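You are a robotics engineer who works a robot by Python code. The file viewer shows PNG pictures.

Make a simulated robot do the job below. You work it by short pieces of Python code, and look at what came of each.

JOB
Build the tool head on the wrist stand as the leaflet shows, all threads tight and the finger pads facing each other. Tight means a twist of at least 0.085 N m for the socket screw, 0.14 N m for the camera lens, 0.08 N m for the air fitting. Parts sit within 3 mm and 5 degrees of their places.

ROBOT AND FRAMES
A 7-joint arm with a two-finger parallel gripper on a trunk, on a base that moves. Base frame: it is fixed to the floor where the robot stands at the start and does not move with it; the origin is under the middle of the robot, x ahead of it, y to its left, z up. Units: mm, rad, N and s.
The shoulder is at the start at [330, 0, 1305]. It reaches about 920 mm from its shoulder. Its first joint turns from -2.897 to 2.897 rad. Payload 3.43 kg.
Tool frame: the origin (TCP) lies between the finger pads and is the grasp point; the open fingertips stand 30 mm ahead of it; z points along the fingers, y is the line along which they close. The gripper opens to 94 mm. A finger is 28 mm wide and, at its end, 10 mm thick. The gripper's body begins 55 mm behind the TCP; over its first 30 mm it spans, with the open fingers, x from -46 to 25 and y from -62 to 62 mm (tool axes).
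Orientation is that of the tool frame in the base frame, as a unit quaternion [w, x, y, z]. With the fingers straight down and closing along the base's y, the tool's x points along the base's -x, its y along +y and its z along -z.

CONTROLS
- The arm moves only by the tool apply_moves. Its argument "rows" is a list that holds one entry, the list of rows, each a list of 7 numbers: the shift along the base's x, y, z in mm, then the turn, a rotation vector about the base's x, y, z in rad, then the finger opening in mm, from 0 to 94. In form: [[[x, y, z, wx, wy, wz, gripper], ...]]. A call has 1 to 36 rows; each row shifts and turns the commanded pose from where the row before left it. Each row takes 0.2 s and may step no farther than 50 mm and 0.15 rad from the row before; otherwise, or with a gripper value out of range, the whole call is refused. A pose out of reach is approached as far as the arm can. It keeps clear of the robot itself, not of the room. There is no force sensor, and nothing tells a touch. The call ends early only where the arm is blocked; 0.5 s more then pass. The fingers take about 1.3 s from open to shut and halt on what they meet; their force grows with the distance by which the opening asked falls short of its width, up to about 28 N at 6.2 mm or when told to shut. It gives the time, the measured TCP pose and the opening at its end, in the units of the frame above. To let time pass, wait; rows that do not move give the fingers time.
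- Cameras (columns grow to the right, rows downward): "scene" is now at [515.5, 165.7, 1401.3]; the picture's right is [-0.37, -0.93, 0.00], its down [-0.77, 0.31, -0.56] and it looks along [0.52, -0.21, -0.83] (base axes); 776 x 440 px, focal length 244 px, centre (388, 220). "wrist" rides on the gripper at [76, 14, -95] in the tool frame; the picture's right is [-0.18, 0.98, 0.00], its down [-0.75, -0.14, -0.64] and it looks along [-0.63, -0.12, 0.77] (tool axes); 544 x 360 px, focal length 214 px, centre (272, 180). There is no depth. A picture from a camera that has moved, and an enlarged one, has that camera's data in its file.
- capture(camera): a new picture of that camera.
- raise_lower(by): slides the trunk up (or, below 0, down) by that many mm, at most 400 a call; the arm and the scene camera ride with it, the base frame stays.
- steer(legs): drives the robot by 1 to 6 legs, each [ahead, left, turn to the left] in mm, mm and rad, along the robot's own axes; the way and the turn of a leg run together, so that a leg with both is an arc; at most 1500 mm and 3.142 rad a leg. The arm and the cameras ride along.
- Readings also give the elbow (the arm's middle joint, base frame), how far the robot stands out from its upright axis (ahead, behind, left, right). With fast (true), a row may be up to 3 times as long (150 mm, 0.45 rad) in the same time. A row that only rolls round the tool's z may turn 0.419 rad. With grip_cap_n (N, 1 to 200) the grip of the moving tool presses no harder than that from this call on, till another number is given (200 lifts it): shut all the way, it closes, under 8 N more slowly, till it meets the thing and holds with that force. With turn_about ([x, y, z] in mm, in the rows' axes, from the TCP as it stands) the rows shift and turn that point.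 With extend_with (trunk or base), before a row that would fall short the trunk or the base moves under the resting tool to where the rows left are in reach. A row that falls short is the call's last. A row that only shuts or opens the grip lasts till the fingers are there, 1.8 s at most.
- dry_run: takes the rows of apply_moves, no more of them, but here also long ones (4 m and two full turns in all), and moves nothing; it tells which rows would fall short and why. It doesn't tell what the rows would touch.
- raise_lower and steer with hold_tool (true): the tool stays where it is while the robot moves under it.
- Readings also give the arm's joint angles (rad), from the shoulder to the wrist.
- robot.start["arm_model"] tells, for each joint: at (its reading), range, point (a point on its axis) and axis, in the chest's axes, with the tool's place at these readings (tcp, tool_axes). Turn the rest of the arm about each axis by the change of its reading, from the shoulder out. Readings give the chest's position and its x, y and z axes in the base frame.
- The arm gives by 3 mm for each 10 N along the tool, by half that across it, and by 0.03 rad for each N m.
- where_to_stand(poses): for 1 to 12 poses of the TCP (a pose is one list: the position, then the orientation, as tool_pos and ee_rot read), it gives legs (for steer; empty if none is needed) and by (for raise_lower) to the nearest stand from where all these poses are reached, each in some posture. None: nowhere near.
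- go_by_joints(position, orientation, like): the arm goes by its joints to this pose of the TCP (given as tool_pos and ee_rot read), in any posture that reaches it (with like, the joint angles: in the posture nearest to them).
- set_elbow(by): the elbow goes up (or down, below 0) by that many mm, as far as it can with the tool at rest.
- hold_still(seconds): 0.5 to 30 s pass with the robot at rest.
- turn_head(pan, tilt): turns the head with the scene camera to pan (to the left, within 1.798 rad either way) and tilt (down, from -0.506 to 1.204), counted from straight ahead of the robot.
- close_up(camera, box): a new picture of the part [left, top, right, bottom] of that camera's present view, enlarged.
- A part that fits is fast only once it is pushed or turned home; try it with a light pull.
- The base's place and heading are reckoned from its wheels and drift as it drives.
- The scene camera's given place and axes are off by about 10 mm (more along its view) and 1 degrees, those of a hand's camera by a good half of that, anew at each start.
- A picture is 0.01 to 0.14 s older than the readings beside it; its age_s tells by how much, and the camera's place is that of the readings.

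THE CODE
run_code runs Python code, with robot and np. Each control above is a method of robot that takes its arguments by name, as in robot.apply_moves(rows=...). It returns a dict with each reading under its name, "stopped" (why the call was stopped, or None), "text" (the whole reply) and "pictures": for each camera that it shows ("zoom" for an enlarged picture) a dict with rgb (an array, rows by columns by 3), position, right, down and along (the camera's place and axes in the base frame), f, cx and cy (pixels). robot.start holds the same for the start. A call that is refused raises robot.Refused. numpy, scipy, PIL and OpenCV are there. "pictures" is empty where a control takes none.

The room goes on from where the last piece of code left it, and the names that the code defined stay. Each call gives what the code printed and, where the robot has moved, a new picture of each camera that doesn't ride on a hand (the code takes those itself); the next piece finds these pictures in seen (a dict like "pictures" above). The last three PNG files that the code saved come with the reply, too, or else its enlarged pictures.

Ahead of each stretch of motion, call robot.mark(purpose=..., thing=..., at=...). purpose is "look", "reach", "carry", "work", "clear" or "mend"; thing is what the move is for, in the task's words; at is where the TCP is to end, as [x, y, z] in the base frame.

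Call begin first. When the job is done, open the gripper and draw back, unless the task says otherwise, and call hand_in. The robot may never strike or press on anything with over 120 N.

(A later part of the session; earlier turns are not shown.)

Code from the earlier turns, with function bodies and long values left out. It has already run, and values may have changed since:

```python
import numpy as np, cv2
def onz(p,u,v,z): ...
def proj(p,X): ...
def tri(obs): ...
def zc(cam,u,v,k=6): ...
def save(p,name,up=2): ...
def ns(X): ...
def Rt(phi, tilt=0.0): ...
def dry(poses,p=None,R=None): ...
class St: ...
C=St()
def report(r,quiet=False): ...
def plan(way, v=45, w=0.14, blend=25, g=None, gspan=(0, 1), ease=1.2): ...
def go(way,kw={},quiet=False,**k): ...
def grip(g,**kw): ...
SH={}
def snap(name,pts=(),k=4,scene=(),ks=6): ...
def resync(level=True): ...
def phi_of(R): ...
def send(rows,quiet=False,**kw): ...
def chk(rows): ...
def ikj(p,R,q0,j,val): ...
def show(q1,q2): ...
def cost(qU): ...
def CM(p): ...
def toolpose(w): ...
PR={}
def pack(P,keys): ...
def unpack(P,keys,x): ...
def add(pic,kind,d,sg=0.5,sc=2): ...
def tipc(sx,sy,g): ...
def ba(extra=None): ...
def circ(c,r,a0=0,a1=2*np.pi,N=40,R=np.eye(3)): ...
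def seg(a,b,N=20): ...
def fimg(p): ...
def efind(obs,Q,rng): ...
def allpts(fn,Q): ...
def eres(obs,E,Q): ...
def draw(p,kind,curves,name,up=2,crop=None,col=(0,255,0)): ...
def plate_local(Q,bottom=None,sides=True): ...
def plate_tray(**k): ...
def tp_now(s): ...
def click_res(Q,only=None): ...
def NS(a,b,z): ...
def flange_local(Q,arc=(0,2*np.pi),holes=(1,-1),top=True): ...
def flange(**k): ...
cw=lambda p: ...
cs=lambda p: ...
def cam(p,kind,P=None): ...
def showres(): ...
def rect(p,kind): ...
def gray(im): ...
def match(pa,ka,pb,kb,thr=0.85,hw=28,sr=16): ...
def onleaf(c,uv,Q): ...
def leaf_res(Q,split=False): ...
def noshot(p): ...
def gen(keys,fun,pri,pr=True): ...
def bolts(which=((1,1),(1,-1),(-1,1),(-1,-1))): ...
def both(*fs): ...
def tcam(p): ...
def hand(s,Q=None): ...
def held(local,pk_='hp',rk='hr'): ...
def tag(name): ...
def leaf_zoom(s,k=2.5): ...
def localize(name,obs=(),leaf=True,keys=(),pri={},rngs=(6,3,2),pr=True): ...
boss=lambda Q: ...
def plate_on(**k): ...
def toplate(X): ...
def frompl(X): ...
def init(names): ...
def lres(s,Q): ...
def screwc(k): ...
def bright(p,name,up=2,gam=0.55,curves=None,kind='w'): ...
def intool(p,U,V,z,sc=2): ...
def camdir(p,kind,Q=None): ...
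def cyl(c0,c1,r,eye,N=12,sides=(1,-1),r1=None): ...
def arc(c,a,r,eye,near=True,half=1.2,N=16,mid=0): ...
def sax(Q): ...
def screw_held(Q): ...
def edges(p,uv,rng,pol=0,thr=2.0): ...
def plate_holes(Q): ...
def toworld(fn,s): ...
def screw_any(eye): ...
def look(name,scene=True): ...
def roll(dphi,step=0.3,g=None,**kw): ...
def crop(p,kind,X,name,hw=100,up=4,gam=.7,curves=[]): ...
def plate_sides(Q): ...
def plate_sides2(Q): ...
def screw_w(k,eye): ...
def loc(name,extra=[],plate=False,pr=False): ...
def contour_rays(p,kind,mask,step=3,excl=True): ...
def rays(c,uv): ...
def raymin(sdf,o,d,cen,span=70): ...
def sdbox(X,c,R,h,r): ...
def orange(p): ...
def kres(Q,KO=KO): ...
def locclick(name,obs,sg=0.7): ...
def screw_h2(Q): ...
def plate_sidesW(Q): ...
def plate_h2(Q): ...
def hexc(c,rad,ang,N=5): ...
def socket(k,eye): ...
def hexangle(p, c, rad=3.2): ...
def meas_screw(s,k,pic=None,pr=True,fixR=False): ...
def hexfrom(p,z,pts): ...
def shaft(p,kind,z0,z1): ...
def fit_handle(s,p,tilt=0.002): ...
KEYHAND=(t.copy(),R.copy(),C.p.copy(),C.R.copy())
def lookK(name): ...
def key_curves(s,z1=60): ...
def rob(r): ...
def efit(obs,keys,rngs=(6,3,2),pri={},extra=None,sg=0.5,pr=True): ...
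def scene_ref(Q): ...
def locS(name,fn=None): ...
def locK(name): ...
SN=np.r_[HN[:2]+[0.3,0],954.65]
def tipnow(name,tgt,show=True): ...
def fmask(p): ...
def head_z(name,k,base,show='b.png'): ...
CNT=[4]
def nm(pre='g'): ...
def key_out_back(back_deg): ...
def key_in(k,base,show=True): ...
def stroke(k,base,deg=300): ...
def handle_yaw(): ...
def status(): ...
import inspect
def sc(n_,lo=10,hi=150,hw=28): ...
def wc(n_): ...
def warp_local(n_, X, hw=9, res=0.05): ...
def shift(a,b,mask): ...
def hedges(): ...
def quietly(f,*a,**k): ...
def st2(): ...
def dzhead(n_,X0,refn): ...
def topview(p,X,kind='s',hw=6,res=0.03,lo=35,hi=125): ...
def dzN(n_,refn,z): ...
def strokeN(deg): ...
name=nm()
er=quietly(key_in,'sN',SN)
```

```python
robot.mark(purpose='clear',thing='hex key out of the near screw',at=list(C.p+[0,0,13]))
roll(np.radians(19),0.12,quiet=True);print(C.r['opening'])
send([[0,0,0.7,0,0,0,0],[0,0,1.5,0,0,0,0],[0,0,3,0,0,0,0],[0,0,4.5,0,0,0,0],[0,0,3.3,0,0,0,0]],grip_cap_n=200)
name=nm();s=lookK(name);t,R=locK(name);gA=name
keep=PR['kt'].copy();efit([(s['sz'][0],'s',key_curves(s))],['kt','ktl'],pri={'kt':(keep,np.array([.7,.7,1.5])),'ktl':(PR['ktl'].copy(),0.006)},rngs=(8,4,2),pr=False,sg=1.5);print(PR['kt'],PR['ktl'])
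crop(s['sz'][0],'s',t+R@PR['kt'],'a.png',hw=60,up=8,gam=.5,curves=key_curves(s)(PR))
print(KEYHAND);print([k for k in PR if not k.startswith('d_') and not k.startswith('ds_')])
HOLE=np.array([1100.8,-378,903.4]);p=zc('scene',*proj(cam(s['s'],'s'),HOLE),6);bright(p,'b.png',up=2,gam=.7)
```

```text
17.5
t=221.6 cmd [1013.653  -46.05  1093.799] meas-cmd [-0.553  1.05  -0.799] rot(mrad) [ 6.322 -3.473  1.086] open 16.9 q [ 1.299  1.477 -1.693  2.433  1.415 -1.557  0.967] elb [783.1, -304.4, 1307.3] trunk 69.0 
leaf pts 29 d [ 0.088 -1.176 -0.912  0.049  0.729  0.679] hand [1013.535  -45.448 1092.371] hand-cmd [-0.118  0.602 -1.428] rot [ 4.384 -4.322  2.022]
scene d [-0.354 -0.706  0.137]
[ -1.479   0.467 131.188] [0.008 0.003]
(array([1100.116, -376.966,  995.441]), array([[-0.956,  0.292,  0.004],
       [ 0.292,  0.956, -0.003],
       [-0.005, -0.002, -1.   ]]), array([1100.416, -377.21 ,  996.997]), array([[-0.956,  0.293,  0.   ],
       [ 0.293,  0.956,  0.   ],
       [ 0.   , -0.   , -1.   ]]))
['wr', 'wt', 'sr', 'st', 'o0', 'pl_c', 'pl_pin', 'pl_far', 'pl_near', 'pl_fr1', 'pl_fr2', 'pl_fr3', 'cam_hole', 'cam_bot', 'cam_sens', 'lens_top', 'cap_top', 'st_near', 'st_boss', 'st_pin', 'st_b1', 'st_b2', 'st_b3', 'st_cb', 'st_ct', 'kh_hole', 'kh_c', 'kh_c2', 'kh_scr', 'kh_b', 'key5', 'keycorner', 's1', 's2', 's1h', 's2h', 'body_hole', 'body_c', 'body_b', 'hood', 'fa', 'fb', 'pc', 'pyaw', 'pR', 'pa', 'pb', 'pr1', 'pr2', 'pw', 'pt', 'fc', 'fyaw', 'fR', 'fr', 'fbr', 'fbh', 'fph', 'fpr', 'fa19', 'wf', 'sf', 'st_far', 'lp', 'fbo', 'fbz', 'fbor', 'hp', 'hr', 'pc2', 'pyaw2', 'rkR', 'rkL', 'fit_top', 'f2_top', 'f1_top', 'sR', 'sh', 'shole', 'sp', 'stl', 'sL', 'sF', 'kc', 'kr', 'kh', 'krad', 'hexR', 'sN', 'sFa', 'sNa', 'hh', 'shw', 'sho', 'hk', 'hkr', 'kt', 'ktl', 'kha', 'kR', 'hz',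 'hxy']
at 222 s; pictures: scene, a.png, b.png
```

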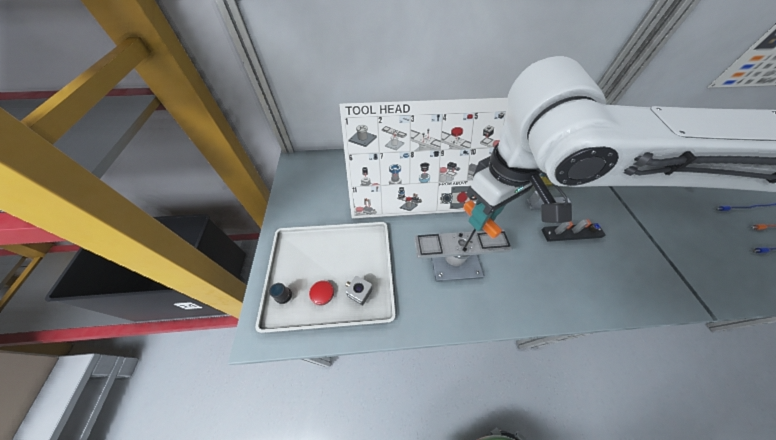

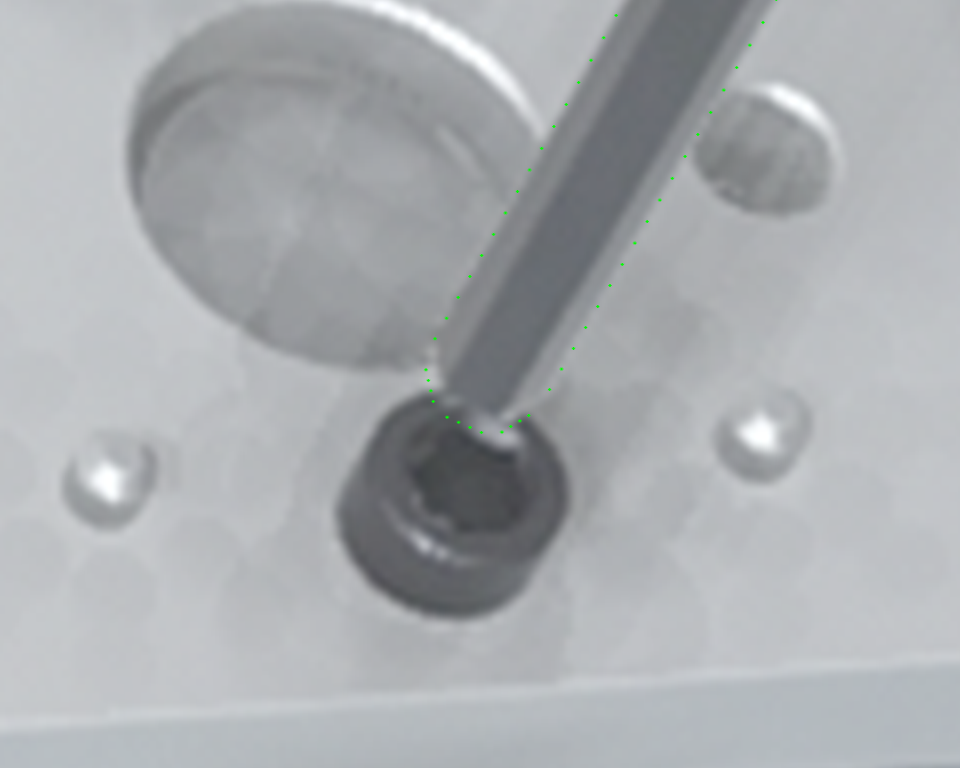

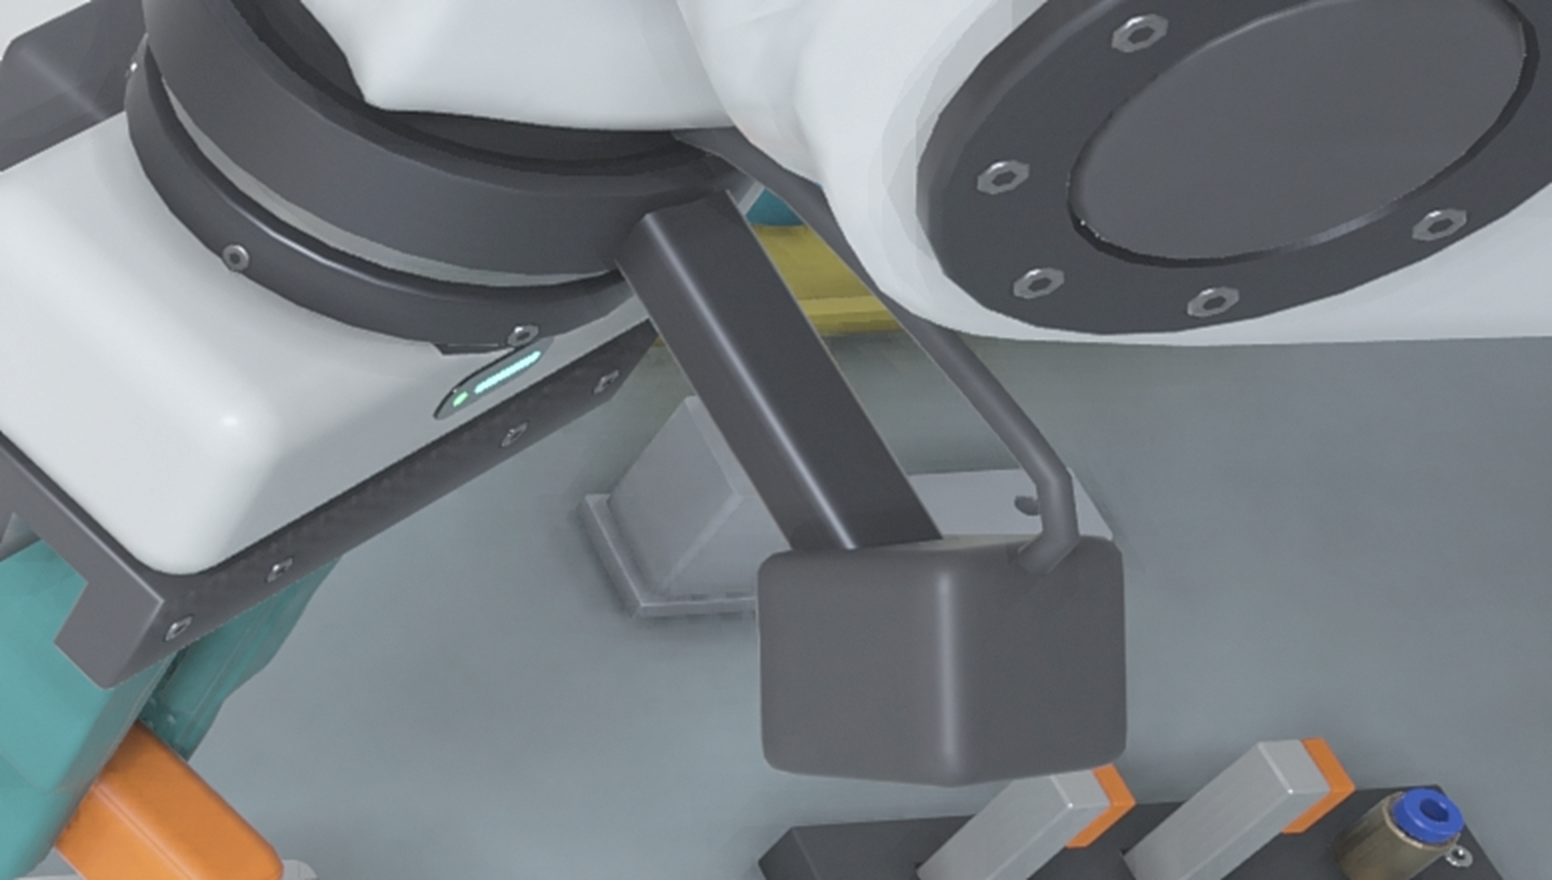

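```python
Rk=KEYHAND[3];tg=HOLE+[0,0,9]-Rk@PR['kt']+[0,0,1.0]
robot.mark(purpose='carry',thing='hex key to its holder',at=list(KEYHAND[2]))
way=[(C.p+[10,-40,8],Rt(0.4)),(np.r_[tg[:2]+[-12,50],1085],Rt(0.05)),(tg,Rk)]
rows=plan(way,v=45,w=0.14,blend=30);print(len(rows));print(chk(rows))
send(rows)
s=snap('k1',pts=[HOLE],k=4,scene=[HOLE+[0,0,20]]);tag('k1')
t,R=hand(s) if 'd_k1' in PR else tp_now(s)
bright(s['sz'][0],'a.png',up=2,gam=.7);save(s['w'],'b.png',2)
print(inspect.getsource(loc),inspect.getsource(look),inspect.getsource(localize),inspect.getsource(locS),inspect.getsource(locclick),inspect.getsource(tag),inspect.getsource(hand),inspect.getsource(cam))
```

```text
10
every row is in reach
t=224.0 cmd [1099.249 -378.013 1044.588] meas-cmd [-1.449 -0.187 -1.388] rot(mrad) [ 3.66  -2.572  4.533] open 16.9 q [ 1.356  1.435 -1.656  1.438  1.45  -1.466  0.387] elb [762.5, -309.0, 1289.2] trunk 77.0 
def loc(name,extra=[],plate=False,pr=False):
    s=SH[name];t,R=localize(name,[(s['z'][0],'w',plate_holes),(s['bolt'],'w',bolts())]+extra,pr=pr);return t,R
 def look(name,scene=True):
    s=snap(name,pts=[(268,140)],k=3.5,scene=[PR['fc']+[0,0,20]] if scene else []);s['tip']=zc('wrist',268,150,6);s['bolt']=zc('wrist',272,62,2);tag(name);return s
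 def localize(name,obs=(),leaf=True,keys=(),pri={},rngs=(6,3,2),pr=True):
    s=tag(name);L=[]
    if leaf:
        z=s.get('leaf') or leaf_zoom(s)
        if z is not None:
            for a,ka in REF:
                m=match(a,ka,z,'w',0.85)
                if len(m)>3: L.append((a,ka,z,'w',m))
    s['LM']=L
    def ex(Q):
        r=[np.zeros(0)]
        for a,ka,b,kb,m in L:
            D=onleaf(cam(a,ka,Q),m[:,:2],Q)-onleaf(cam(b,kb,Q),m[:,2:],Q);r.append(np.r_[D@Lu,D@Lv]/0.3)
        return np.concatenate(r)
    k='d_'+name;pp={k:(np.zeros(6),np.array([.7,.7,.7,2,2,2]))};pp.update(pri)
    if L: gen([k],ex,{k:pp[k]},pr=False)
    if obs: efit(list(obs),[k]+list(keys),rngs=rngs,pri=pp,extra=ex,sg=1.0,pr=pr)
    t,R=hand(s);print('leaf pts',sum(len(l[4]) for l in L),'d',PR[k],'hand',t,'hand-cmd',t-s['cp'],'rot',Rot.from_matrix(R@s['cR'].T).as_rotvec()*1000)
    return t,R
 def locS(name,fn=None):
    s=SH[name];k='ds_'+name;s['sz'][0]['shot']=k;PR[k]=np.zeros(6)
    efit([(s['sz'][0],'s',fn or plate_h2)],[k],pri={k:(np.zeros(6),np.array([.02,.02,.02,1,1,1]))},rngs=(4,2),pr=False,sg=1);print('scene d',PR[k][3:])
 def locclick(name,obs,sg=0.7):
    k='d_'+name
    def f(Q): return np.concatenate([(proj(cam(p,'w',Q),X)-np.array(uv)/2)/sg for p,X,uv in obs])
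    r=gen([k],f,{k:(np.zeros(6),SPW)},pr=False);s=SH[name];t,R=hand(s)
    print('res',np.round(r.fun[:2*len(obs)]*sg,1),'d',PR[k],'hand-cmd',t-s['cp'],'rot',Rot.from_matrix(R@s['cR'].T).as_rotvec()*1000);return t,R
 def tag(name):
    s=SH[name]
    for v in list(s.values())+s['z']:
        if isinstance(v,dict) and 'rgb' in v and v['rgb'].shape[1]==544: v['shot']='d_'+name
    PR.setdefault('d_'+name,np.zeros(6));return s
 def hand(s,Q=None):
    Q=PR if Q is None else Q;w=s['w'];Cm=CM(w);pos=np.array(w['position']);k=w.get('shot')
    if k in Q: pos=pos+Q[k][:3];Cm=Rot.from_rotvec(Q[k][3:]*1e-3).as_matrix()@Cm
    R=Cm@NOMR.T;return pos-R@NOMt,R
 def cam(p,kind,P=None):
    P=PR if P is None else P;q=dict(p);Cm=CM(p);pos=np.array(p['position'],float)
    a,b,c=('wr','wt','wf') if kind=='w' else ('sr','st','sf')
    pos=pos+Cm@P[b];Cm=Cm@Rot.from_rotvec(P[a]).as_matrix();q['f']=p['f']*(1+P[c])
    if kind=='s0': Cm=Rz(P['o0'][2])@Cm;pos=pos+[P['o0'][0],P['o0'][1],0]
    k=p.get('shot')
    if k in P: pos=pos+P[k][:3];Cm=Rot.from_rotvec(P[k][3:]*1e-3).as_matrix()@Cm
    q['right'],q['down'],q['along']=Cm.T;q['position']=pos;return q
at 224 s; pictures: scene, a.png, b.png
```

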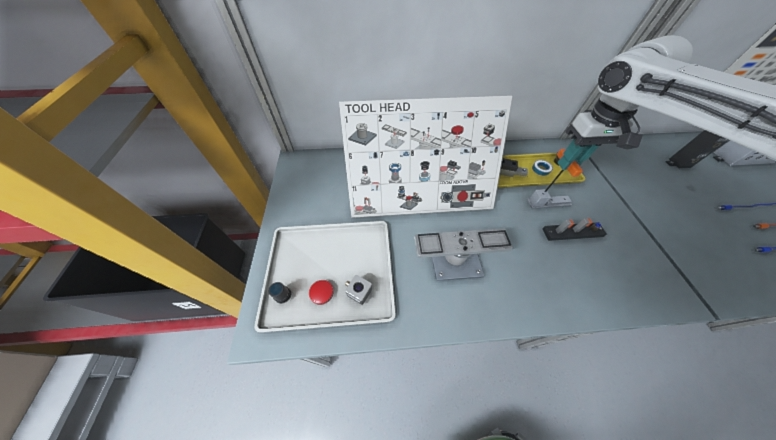

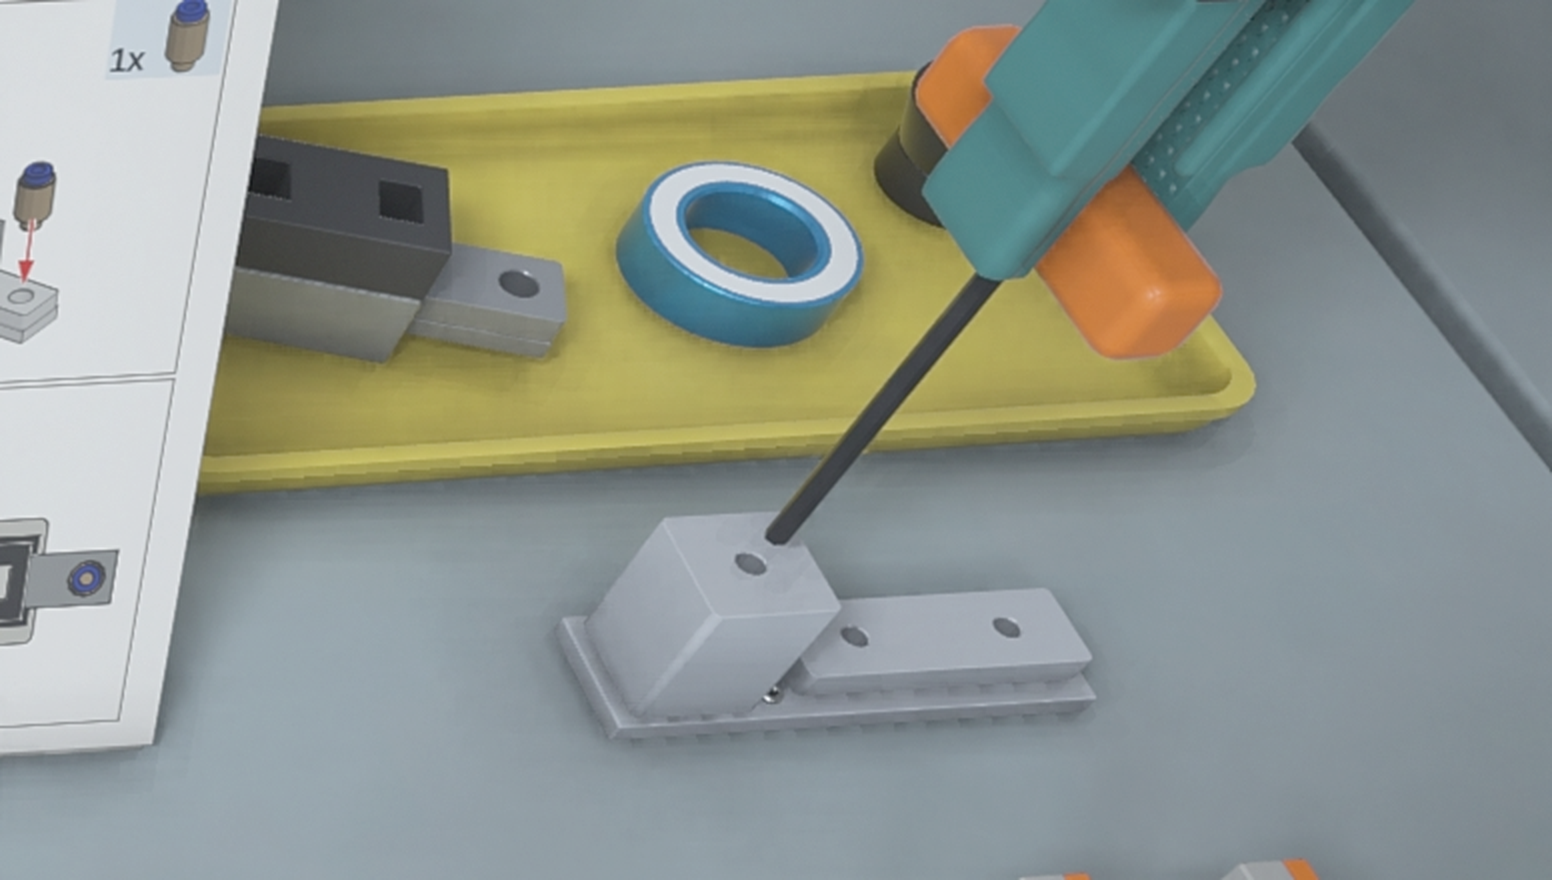

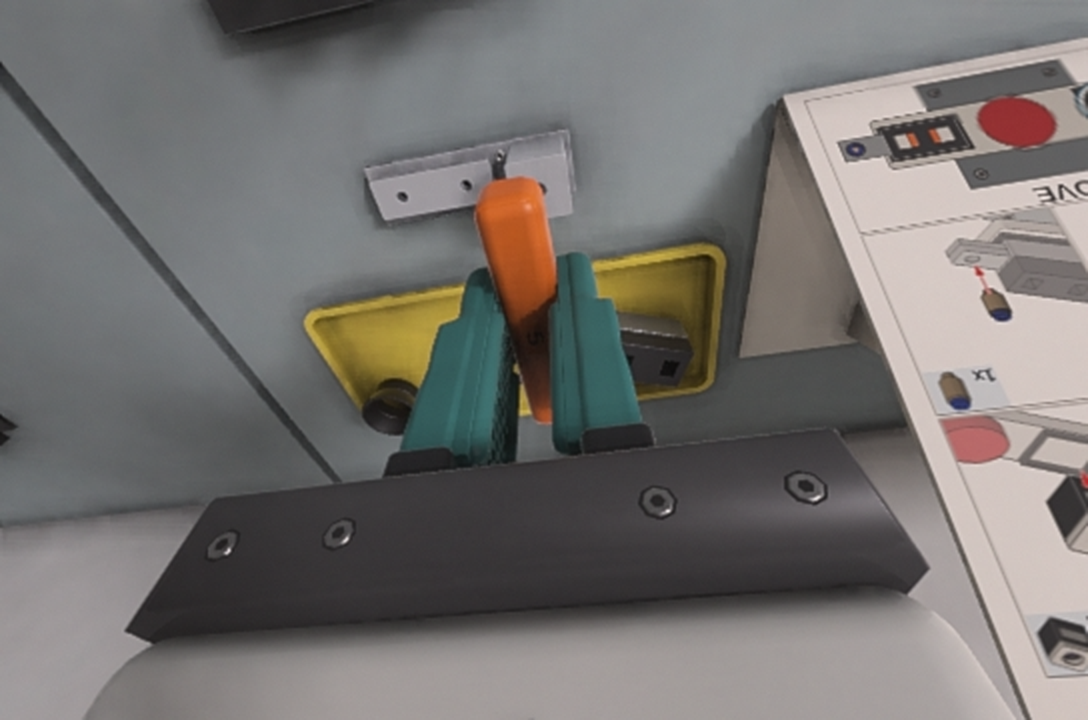

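```python
for k in ('kh_hole','s1h','s2h','hh','shw','sho','hk','hkr','kc','kr','kh'): print(k,PR[k])
s=SH['k1'];t,R=localize('k1')
z=zc('wrist',240,90,5);z['shot']='d_k1';s['hz']=z
PR['hole']=HOLE.copy();PR['holeR']=3.9
fh=lambda Q:[circ(Q['hole'],Q['holeR'])]
kk='ds_k1';s['sz'][0]['shot']=kk;PR[kk]=np.zeros(6)
efit([(s['sz'][0],'s',fh)],[kk,'holeR'],pri={kk:(np.zeros(6),np.array([.02,.02,.02,1,1,1])),'holeR':(3.9,.5)},rngs=(5,2),pr=False,sg=1);print(PR[kk],PR['holeR'])
keep=PR['kt'].copy()
efit([(SH[n_]['sz'][0],'s',key_curves(SH[n_])) for n_ in (gA,'k1')],['kt','ktl'],pri={'kt':(keep,np.array([1,1,1.5])),'ktl':(PR['ktl'].copy(),0.006)},rngs=(6,3,2),pr=False,sg=1.5)
X=t+R@PR['kt'];print(PR['kt'],PR['ktl'],'tip-hole',X-HOLE)
crop(s['sz'][0],'s',X,'a.png',hw=60,up=8,gam=.6,curves=key_curves(s)(PR)+fh(PR));bright(z,'b.png',up=2,curves=fh(PR),kind='w',gam=.7)
```

```text
kh_hole [1100.416 -377.105  903.374]
s1h [1086.896 -421.124  869.618]
s2h [1075.28  -460.121  869.109]
hh [  0.   0. 872.]
shw 2.522370760949453
sho [-0.071 -0.031  0.   ]
hk [-0.186 -0.474 21.509]
hkr [ 0.069 -0.    -0.011]
kc [1100.074 -376.173  974.506]
kr [-0.001  0.004 -0.298]
kh [41.554  8.582 10.121]
leaf pts 13 d [ 0.577  0.391 -0.115  0.301 -0.753 -0.47 ] hand [1097.858 -377.325 1044.014] hand-cmd [-1.39   0.688 -0.574] rot [ 0.808 -3.106  3.338]
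[ 0.    -0.     0.    -1.319 -0.396 -0.197] 3.476350376387115
[ -1.751   0.115 129.847] [0.006 0.002] tip-hole [-0.822  0.385 10.771]
at 224 s; pictures: a.png, b.png
```

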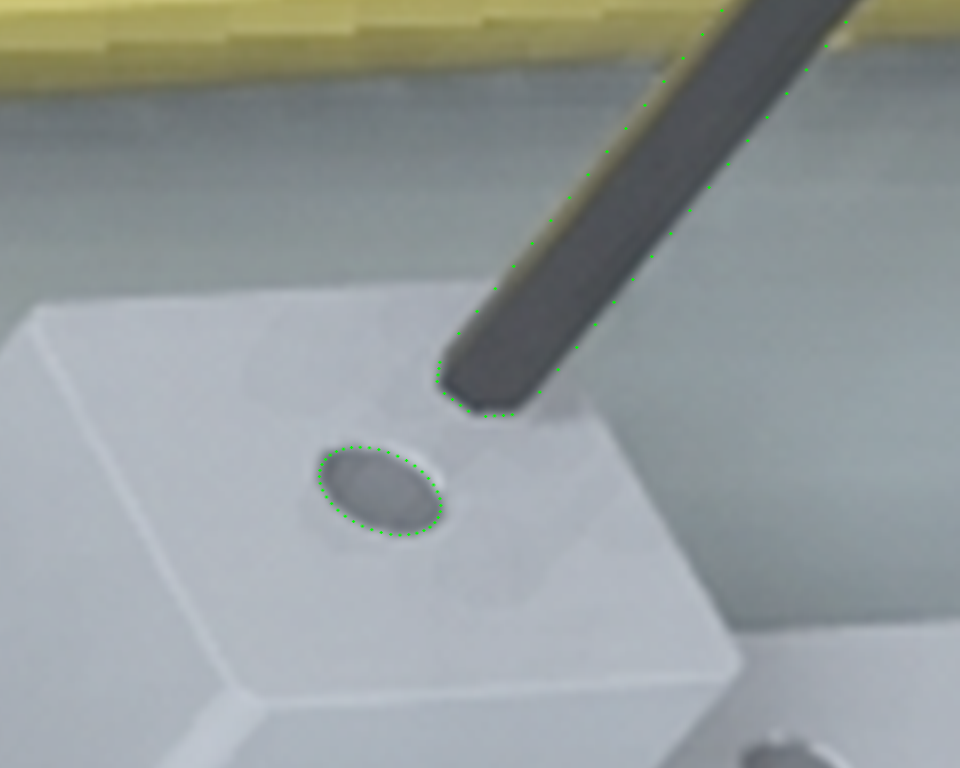

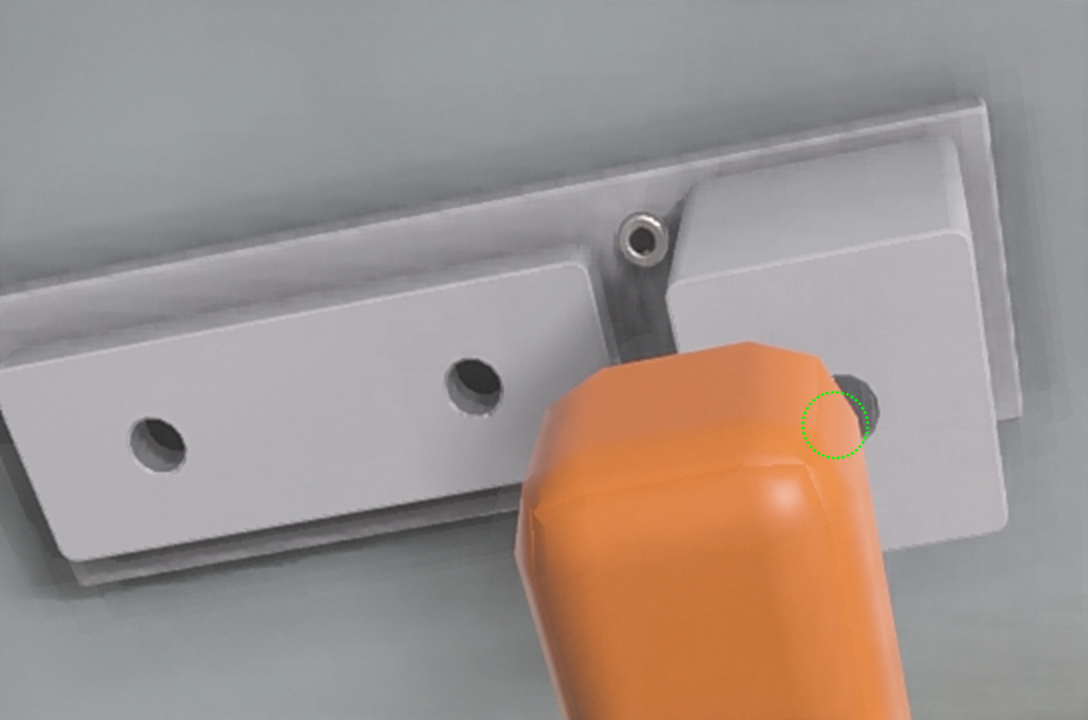

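```python
cw=cam(z,'w');Xh=onz(cw,846/2,408/2,903.4);print('hole by wrist',Xh)
PR['hole']=Xh.copy()
def fhw(Q):
    c=circ(Q['hole'],Q['holeR']);uv=np.array(proj(cw,c));uv=uv if uv.shape[1]==2 else uv.T
    return [c[FHM]]
c0=circ(Xh,3.5);uv=np.array(proj(cw,c0));uv=uv if uv.shape[1]==2 else uv.T
FHM=(uv[:,0]*2-0.38*(uv[:,1]*2-408))>858;print(FHM.sum())
PR[kk]=np.zeros(6);efit([(s['sz'][0],'s',fh)],[kk],pri={kk:(np.zeros(6),np.array([.02,.02,.02,1,1,1]))},rngs=(6,3,2),pr=False,sg=1)
efit([(SH[n_]['sz'][0],'s',key_curves(SH[n_])) for n_ in (gA,'k1')]+[(s['sz'][0],'s',fh),(z,'w',fhw)],['kt','ktl','hole',kk,'d_k1'],pri={'kt':(keep,np.array([1,1,1.5])),'ktl':(PR['ktl'].copy(),0.006),'hole':(Xh,np.array([1.5,1.5,.6])),kk:(np.zeros(6),np.array([.02,.02,.02,1,1,1])),'d_k1':(PR['d_k1'].copy(),np.array([.5,.5,.5,1,1,1]))},rngs=(6,3,2),pr=False,sg=1.5)
t,R=hand(s);X=t+R@PR['kt'];print(PR['kt'],PR['ktl'],PR['hole'],PR[kk],'tip-hole',X-PR['hole'])
crop(s['sz'][0],'s',X,'a.png',hw=60,up=8,gam=.6,curves=key_curves(s)(PR)+fh(PR));bright(z,'b.png',up=2,curves=fh(PR),kind='w',gam=.7)
```

```text
hole by wrist [1099.728 -376.129  903.4  ]
15
[ -1.656   0.13  131.226] [0.007 0.001] [1100.011 -376.155  903.461] [-0.    -0.    -0.     0.018  0.141 -0.194] tip-hole [-0.066 -1.41   9.297]
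at 224 s; pictures: a.png, b.png
```

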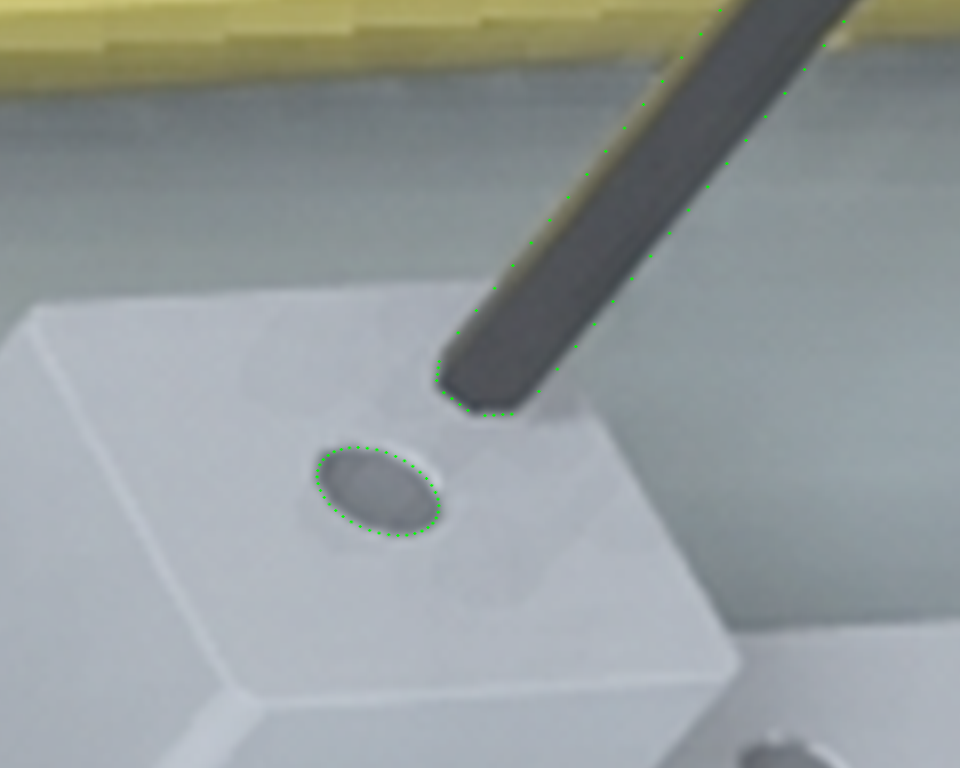

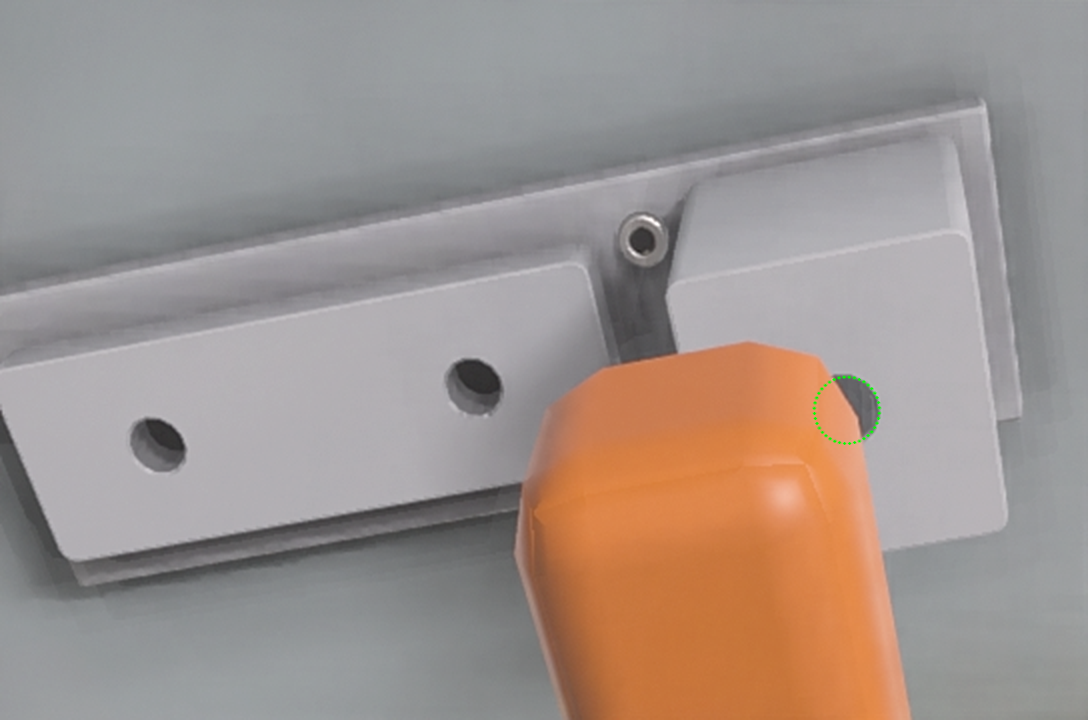

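```python
HOLE=PR['hole'].copy()
def keyhole(name):
    s=snap(name,scene=[HOLE+[0,0,20]]);tag(name);t,R=quietly(localize,name);kk='ds_'+name;s['sz'][0]['shot']=kk;PR[kk]=PR['ds_k1'].copy()
    # holder's small holes fix the head camera
    efit([(s['sz'][0],'s',lambda Q:[circ(Q['h1'],2.9),circ(Q['h2'],2.9)])],[kk],pri={kk:(PR[kk].copy(),np.array([.02,.02,.02,1,1,.5]))},rngs=(4,2),pr=False,sg=1)
    keep=PR['kt'].copy();kl=PR['ktl'].copy()
    efit([(s['sz'][0],'s',key_curves(s))],['kt','ktl'],pri={'kt':(keep,np.array([.8,.8,.4])),'ktl':(kl,0.004)},rngs=(5,3,2),pr=False,sg=1.5)
    X=t+R@PR['kt'];crop(s['sz'][0],'s',X,'a.png',hw=60,up=8,gam=.6,curves=key_curves(s)(PR)+fh(PR));print('tip-hole',t+R@keep-HOLE,X-HOLE);PR['kt']=keep;PR['ktl']=kl;return X-HOLE
s=SH['k1'];c=cam(s['sz'][0],'s');PR['h1']=onz(c,854/2,636/2,872);PR['h2']=onz(c,1006/2,628/2,872)
efit([(s['sz'][0],'s',lambda Q:[circ(Q['h1'],2.9),circ(Q['h2'],2.9)])],['h1','h2'],pri={k:(PR[k].copy(),np.array([2,2,.05])) for k in ('h1','h2')},rngs=(4,2),pr=False,sg=1)
send([[0.05,0.8,-2.5,0,0,0,0],[0,0.6,-3.5,0,0,0,0],[0,0,-2,0,0,0,0]]);er=keyhole('k2')
```

```text
t=225.0 cmd [1099.299 -376.613 1036.588] meas-cmd [ 1.101  0.613 -0.988] rot(mrad) [ 3.661 -2.572  6.513] open 16.9 q [ 1.353  1.422 -1.663  1.438  1.438 -1.457  0.391] elb [763.2, -306.4, 1280.5] trunk 77.0 
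tip-hole [0.908 1.017 0.662] [0.602 1.33  0.525]
at 225 s; pictures: scene, a.png
```

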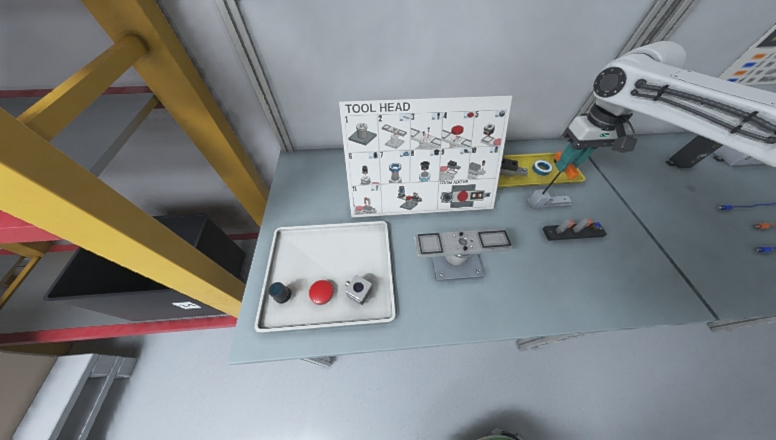

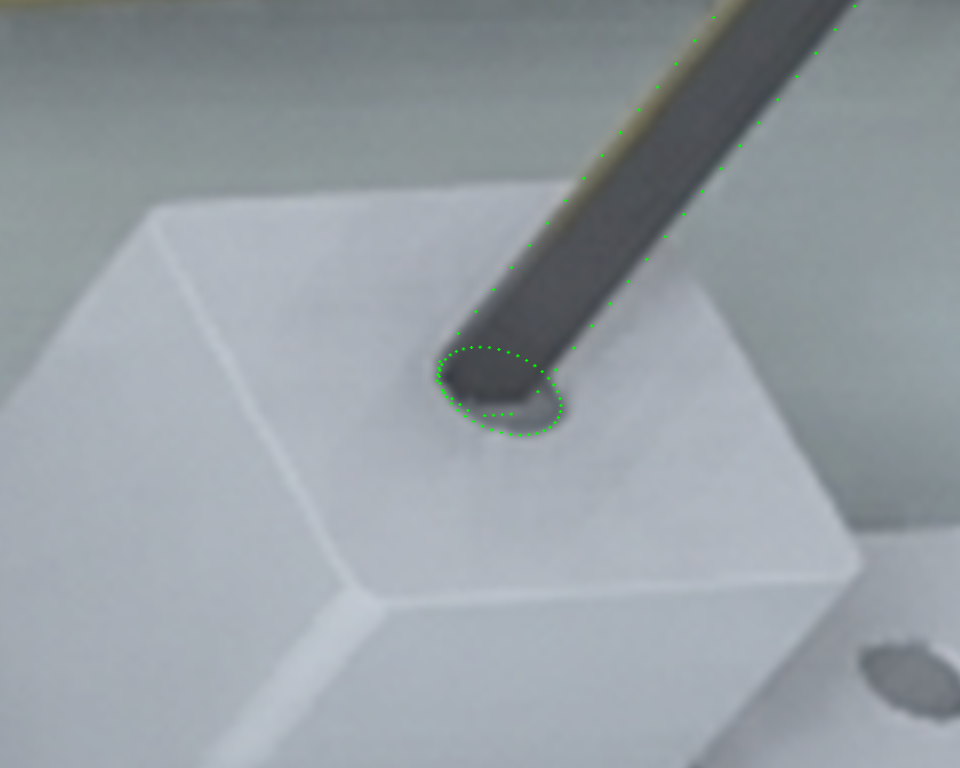

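```python
send([[-0.9,-1.0,0,0,0,0,0],[0,0,-1.5,0,0,0,0],[0,0,-3,0,0,0,0],[0,0,-2,0,0,0,0]]);er=keyhole('k3')
```

```text
t=226.2 cmd [1098.399 -377.613 1030.088] meas-cmd [-0.399  0.513 -0.788] rot(mrad) [ 3.661 -2.572  6.513] open 16.9 q [ 1.354  1.412 -1.667  1.431  1.429 -1.45   0.382] elb [761.7, -310.0, 1277.8] trunk 77.0 
tip-hole [-0.723 -0.273 -4.894] [-0.469 -0.538 -4.804]
at 226 s; pictures: scene, a.png
```

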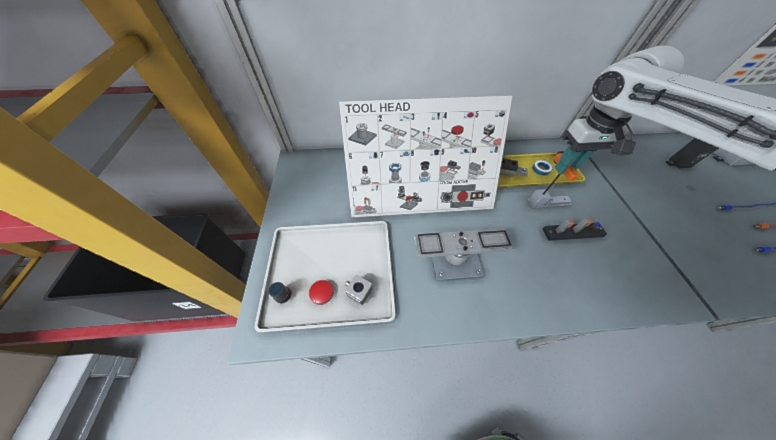

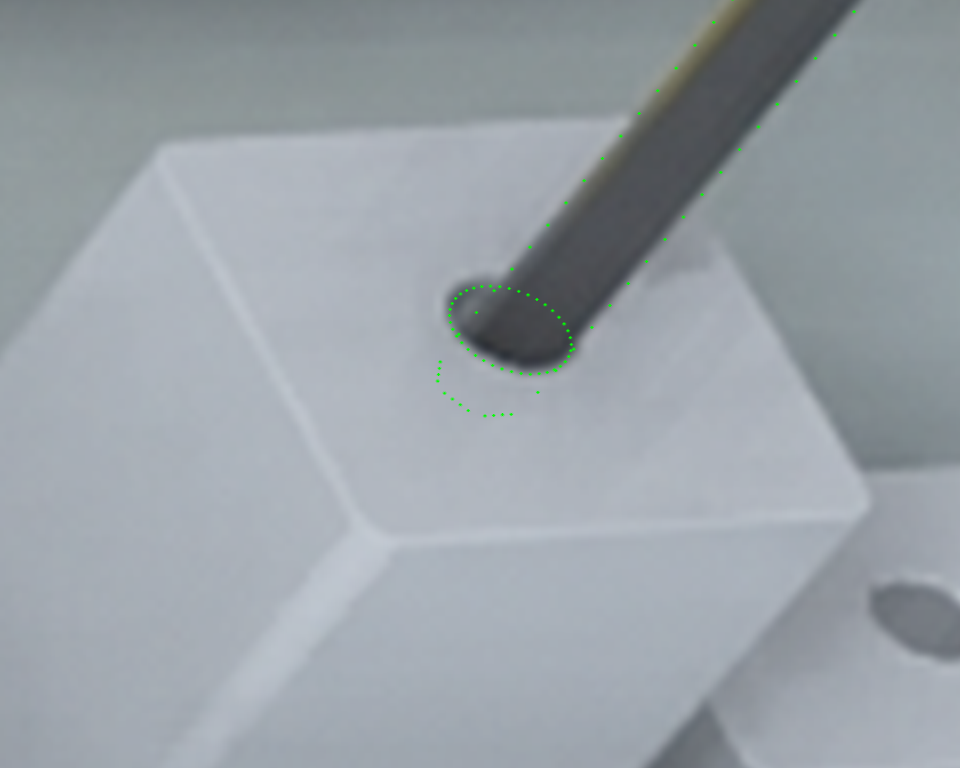

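```python
p1=zc('scene',478,132,6);p2=zc('scene',395,168,6);p3=zc('scene',320,290,6)
bright(p1,'a.png',up=2,gam=1);bright(p2,'b.png',up=2,gam=1);bright(p3,'c.png',up=2,gam=.8);SH['tray1']=p3
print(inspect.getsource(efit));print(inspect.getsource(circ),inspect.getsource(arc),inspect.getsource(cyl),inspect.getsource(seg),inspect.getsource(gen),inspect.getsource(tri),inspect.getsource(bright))
```

```text
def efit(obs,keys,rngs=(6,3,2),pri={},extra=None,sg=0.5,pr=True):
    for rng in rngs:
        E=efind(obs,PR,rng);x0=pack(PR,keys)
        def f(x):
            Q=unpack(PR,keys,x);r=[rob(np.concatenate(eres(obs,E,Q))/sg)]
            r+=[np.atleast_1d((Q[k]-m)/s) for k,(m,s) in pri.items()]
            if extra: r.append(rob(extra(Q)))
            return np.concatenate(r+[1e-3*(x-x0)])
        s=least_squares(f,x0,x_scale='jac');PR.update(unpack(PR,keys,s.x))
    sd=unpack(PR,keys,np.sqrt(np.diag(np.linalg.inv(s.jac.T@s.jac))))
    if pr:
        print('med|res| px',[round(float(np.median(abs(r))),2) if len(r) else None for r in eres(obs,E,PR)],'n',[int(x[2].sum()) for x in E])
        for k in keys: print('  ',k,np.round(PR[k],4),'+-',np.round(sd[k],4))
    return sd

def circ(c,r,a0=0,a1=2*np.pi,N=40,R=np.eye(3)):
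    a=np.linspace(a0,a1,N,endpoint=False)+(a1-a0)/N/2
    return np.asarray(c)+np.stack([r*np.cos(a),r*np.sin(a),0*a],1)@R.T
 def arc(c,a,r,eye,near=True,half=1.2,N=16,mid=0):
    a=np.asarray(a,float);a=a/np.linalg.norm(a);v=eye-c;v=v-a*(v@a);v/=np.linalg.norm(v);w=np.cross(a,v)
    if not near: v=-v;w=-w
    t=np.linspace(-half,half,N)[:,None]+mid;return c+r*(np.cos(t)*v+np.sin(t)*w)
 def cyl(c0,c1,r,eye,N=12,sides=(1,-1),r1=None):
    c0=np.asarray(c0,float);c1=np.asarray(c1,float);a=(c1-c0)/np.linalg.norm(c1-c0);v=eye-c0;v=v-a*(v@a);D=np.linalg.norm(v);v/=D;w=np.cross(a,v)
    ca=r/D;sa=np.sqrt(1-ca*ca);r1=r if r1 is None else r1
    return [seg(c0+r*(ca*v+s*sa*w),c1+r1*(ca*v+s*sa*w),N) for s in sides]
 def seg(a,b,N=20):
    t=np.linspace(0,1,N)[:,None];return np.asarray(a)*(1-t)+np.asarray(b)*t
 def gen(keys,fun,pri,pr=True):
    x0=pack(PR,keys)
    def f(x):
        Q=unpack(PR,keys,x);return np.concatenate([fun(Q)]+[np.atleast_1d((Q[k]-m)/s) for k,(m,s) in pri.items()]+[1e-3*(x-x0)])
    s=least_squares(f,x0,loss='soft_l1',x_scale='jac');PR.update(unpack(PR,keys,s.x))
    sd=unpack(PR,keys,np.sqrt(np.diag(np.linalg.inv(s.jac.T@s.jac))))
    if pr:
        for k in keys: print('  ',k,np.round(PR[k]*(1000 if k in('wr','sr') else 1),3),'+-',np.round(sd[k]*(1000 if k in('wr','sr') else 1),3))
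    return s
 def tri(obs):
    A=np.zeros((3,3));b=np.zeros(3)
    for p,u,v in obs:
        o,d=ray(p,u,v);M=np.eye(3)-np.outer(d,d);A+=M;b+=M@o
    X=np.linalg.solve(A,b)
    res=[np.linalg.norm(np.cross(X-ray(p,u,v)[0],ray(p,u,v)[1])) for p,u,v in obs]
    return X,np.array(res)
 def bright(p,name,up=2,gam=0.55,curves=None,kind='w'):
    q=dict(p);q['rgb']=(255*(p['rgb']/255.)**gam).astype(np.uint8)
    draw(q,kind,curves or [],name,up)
at 226 s; pictures: a.png, b.png, c.png
```

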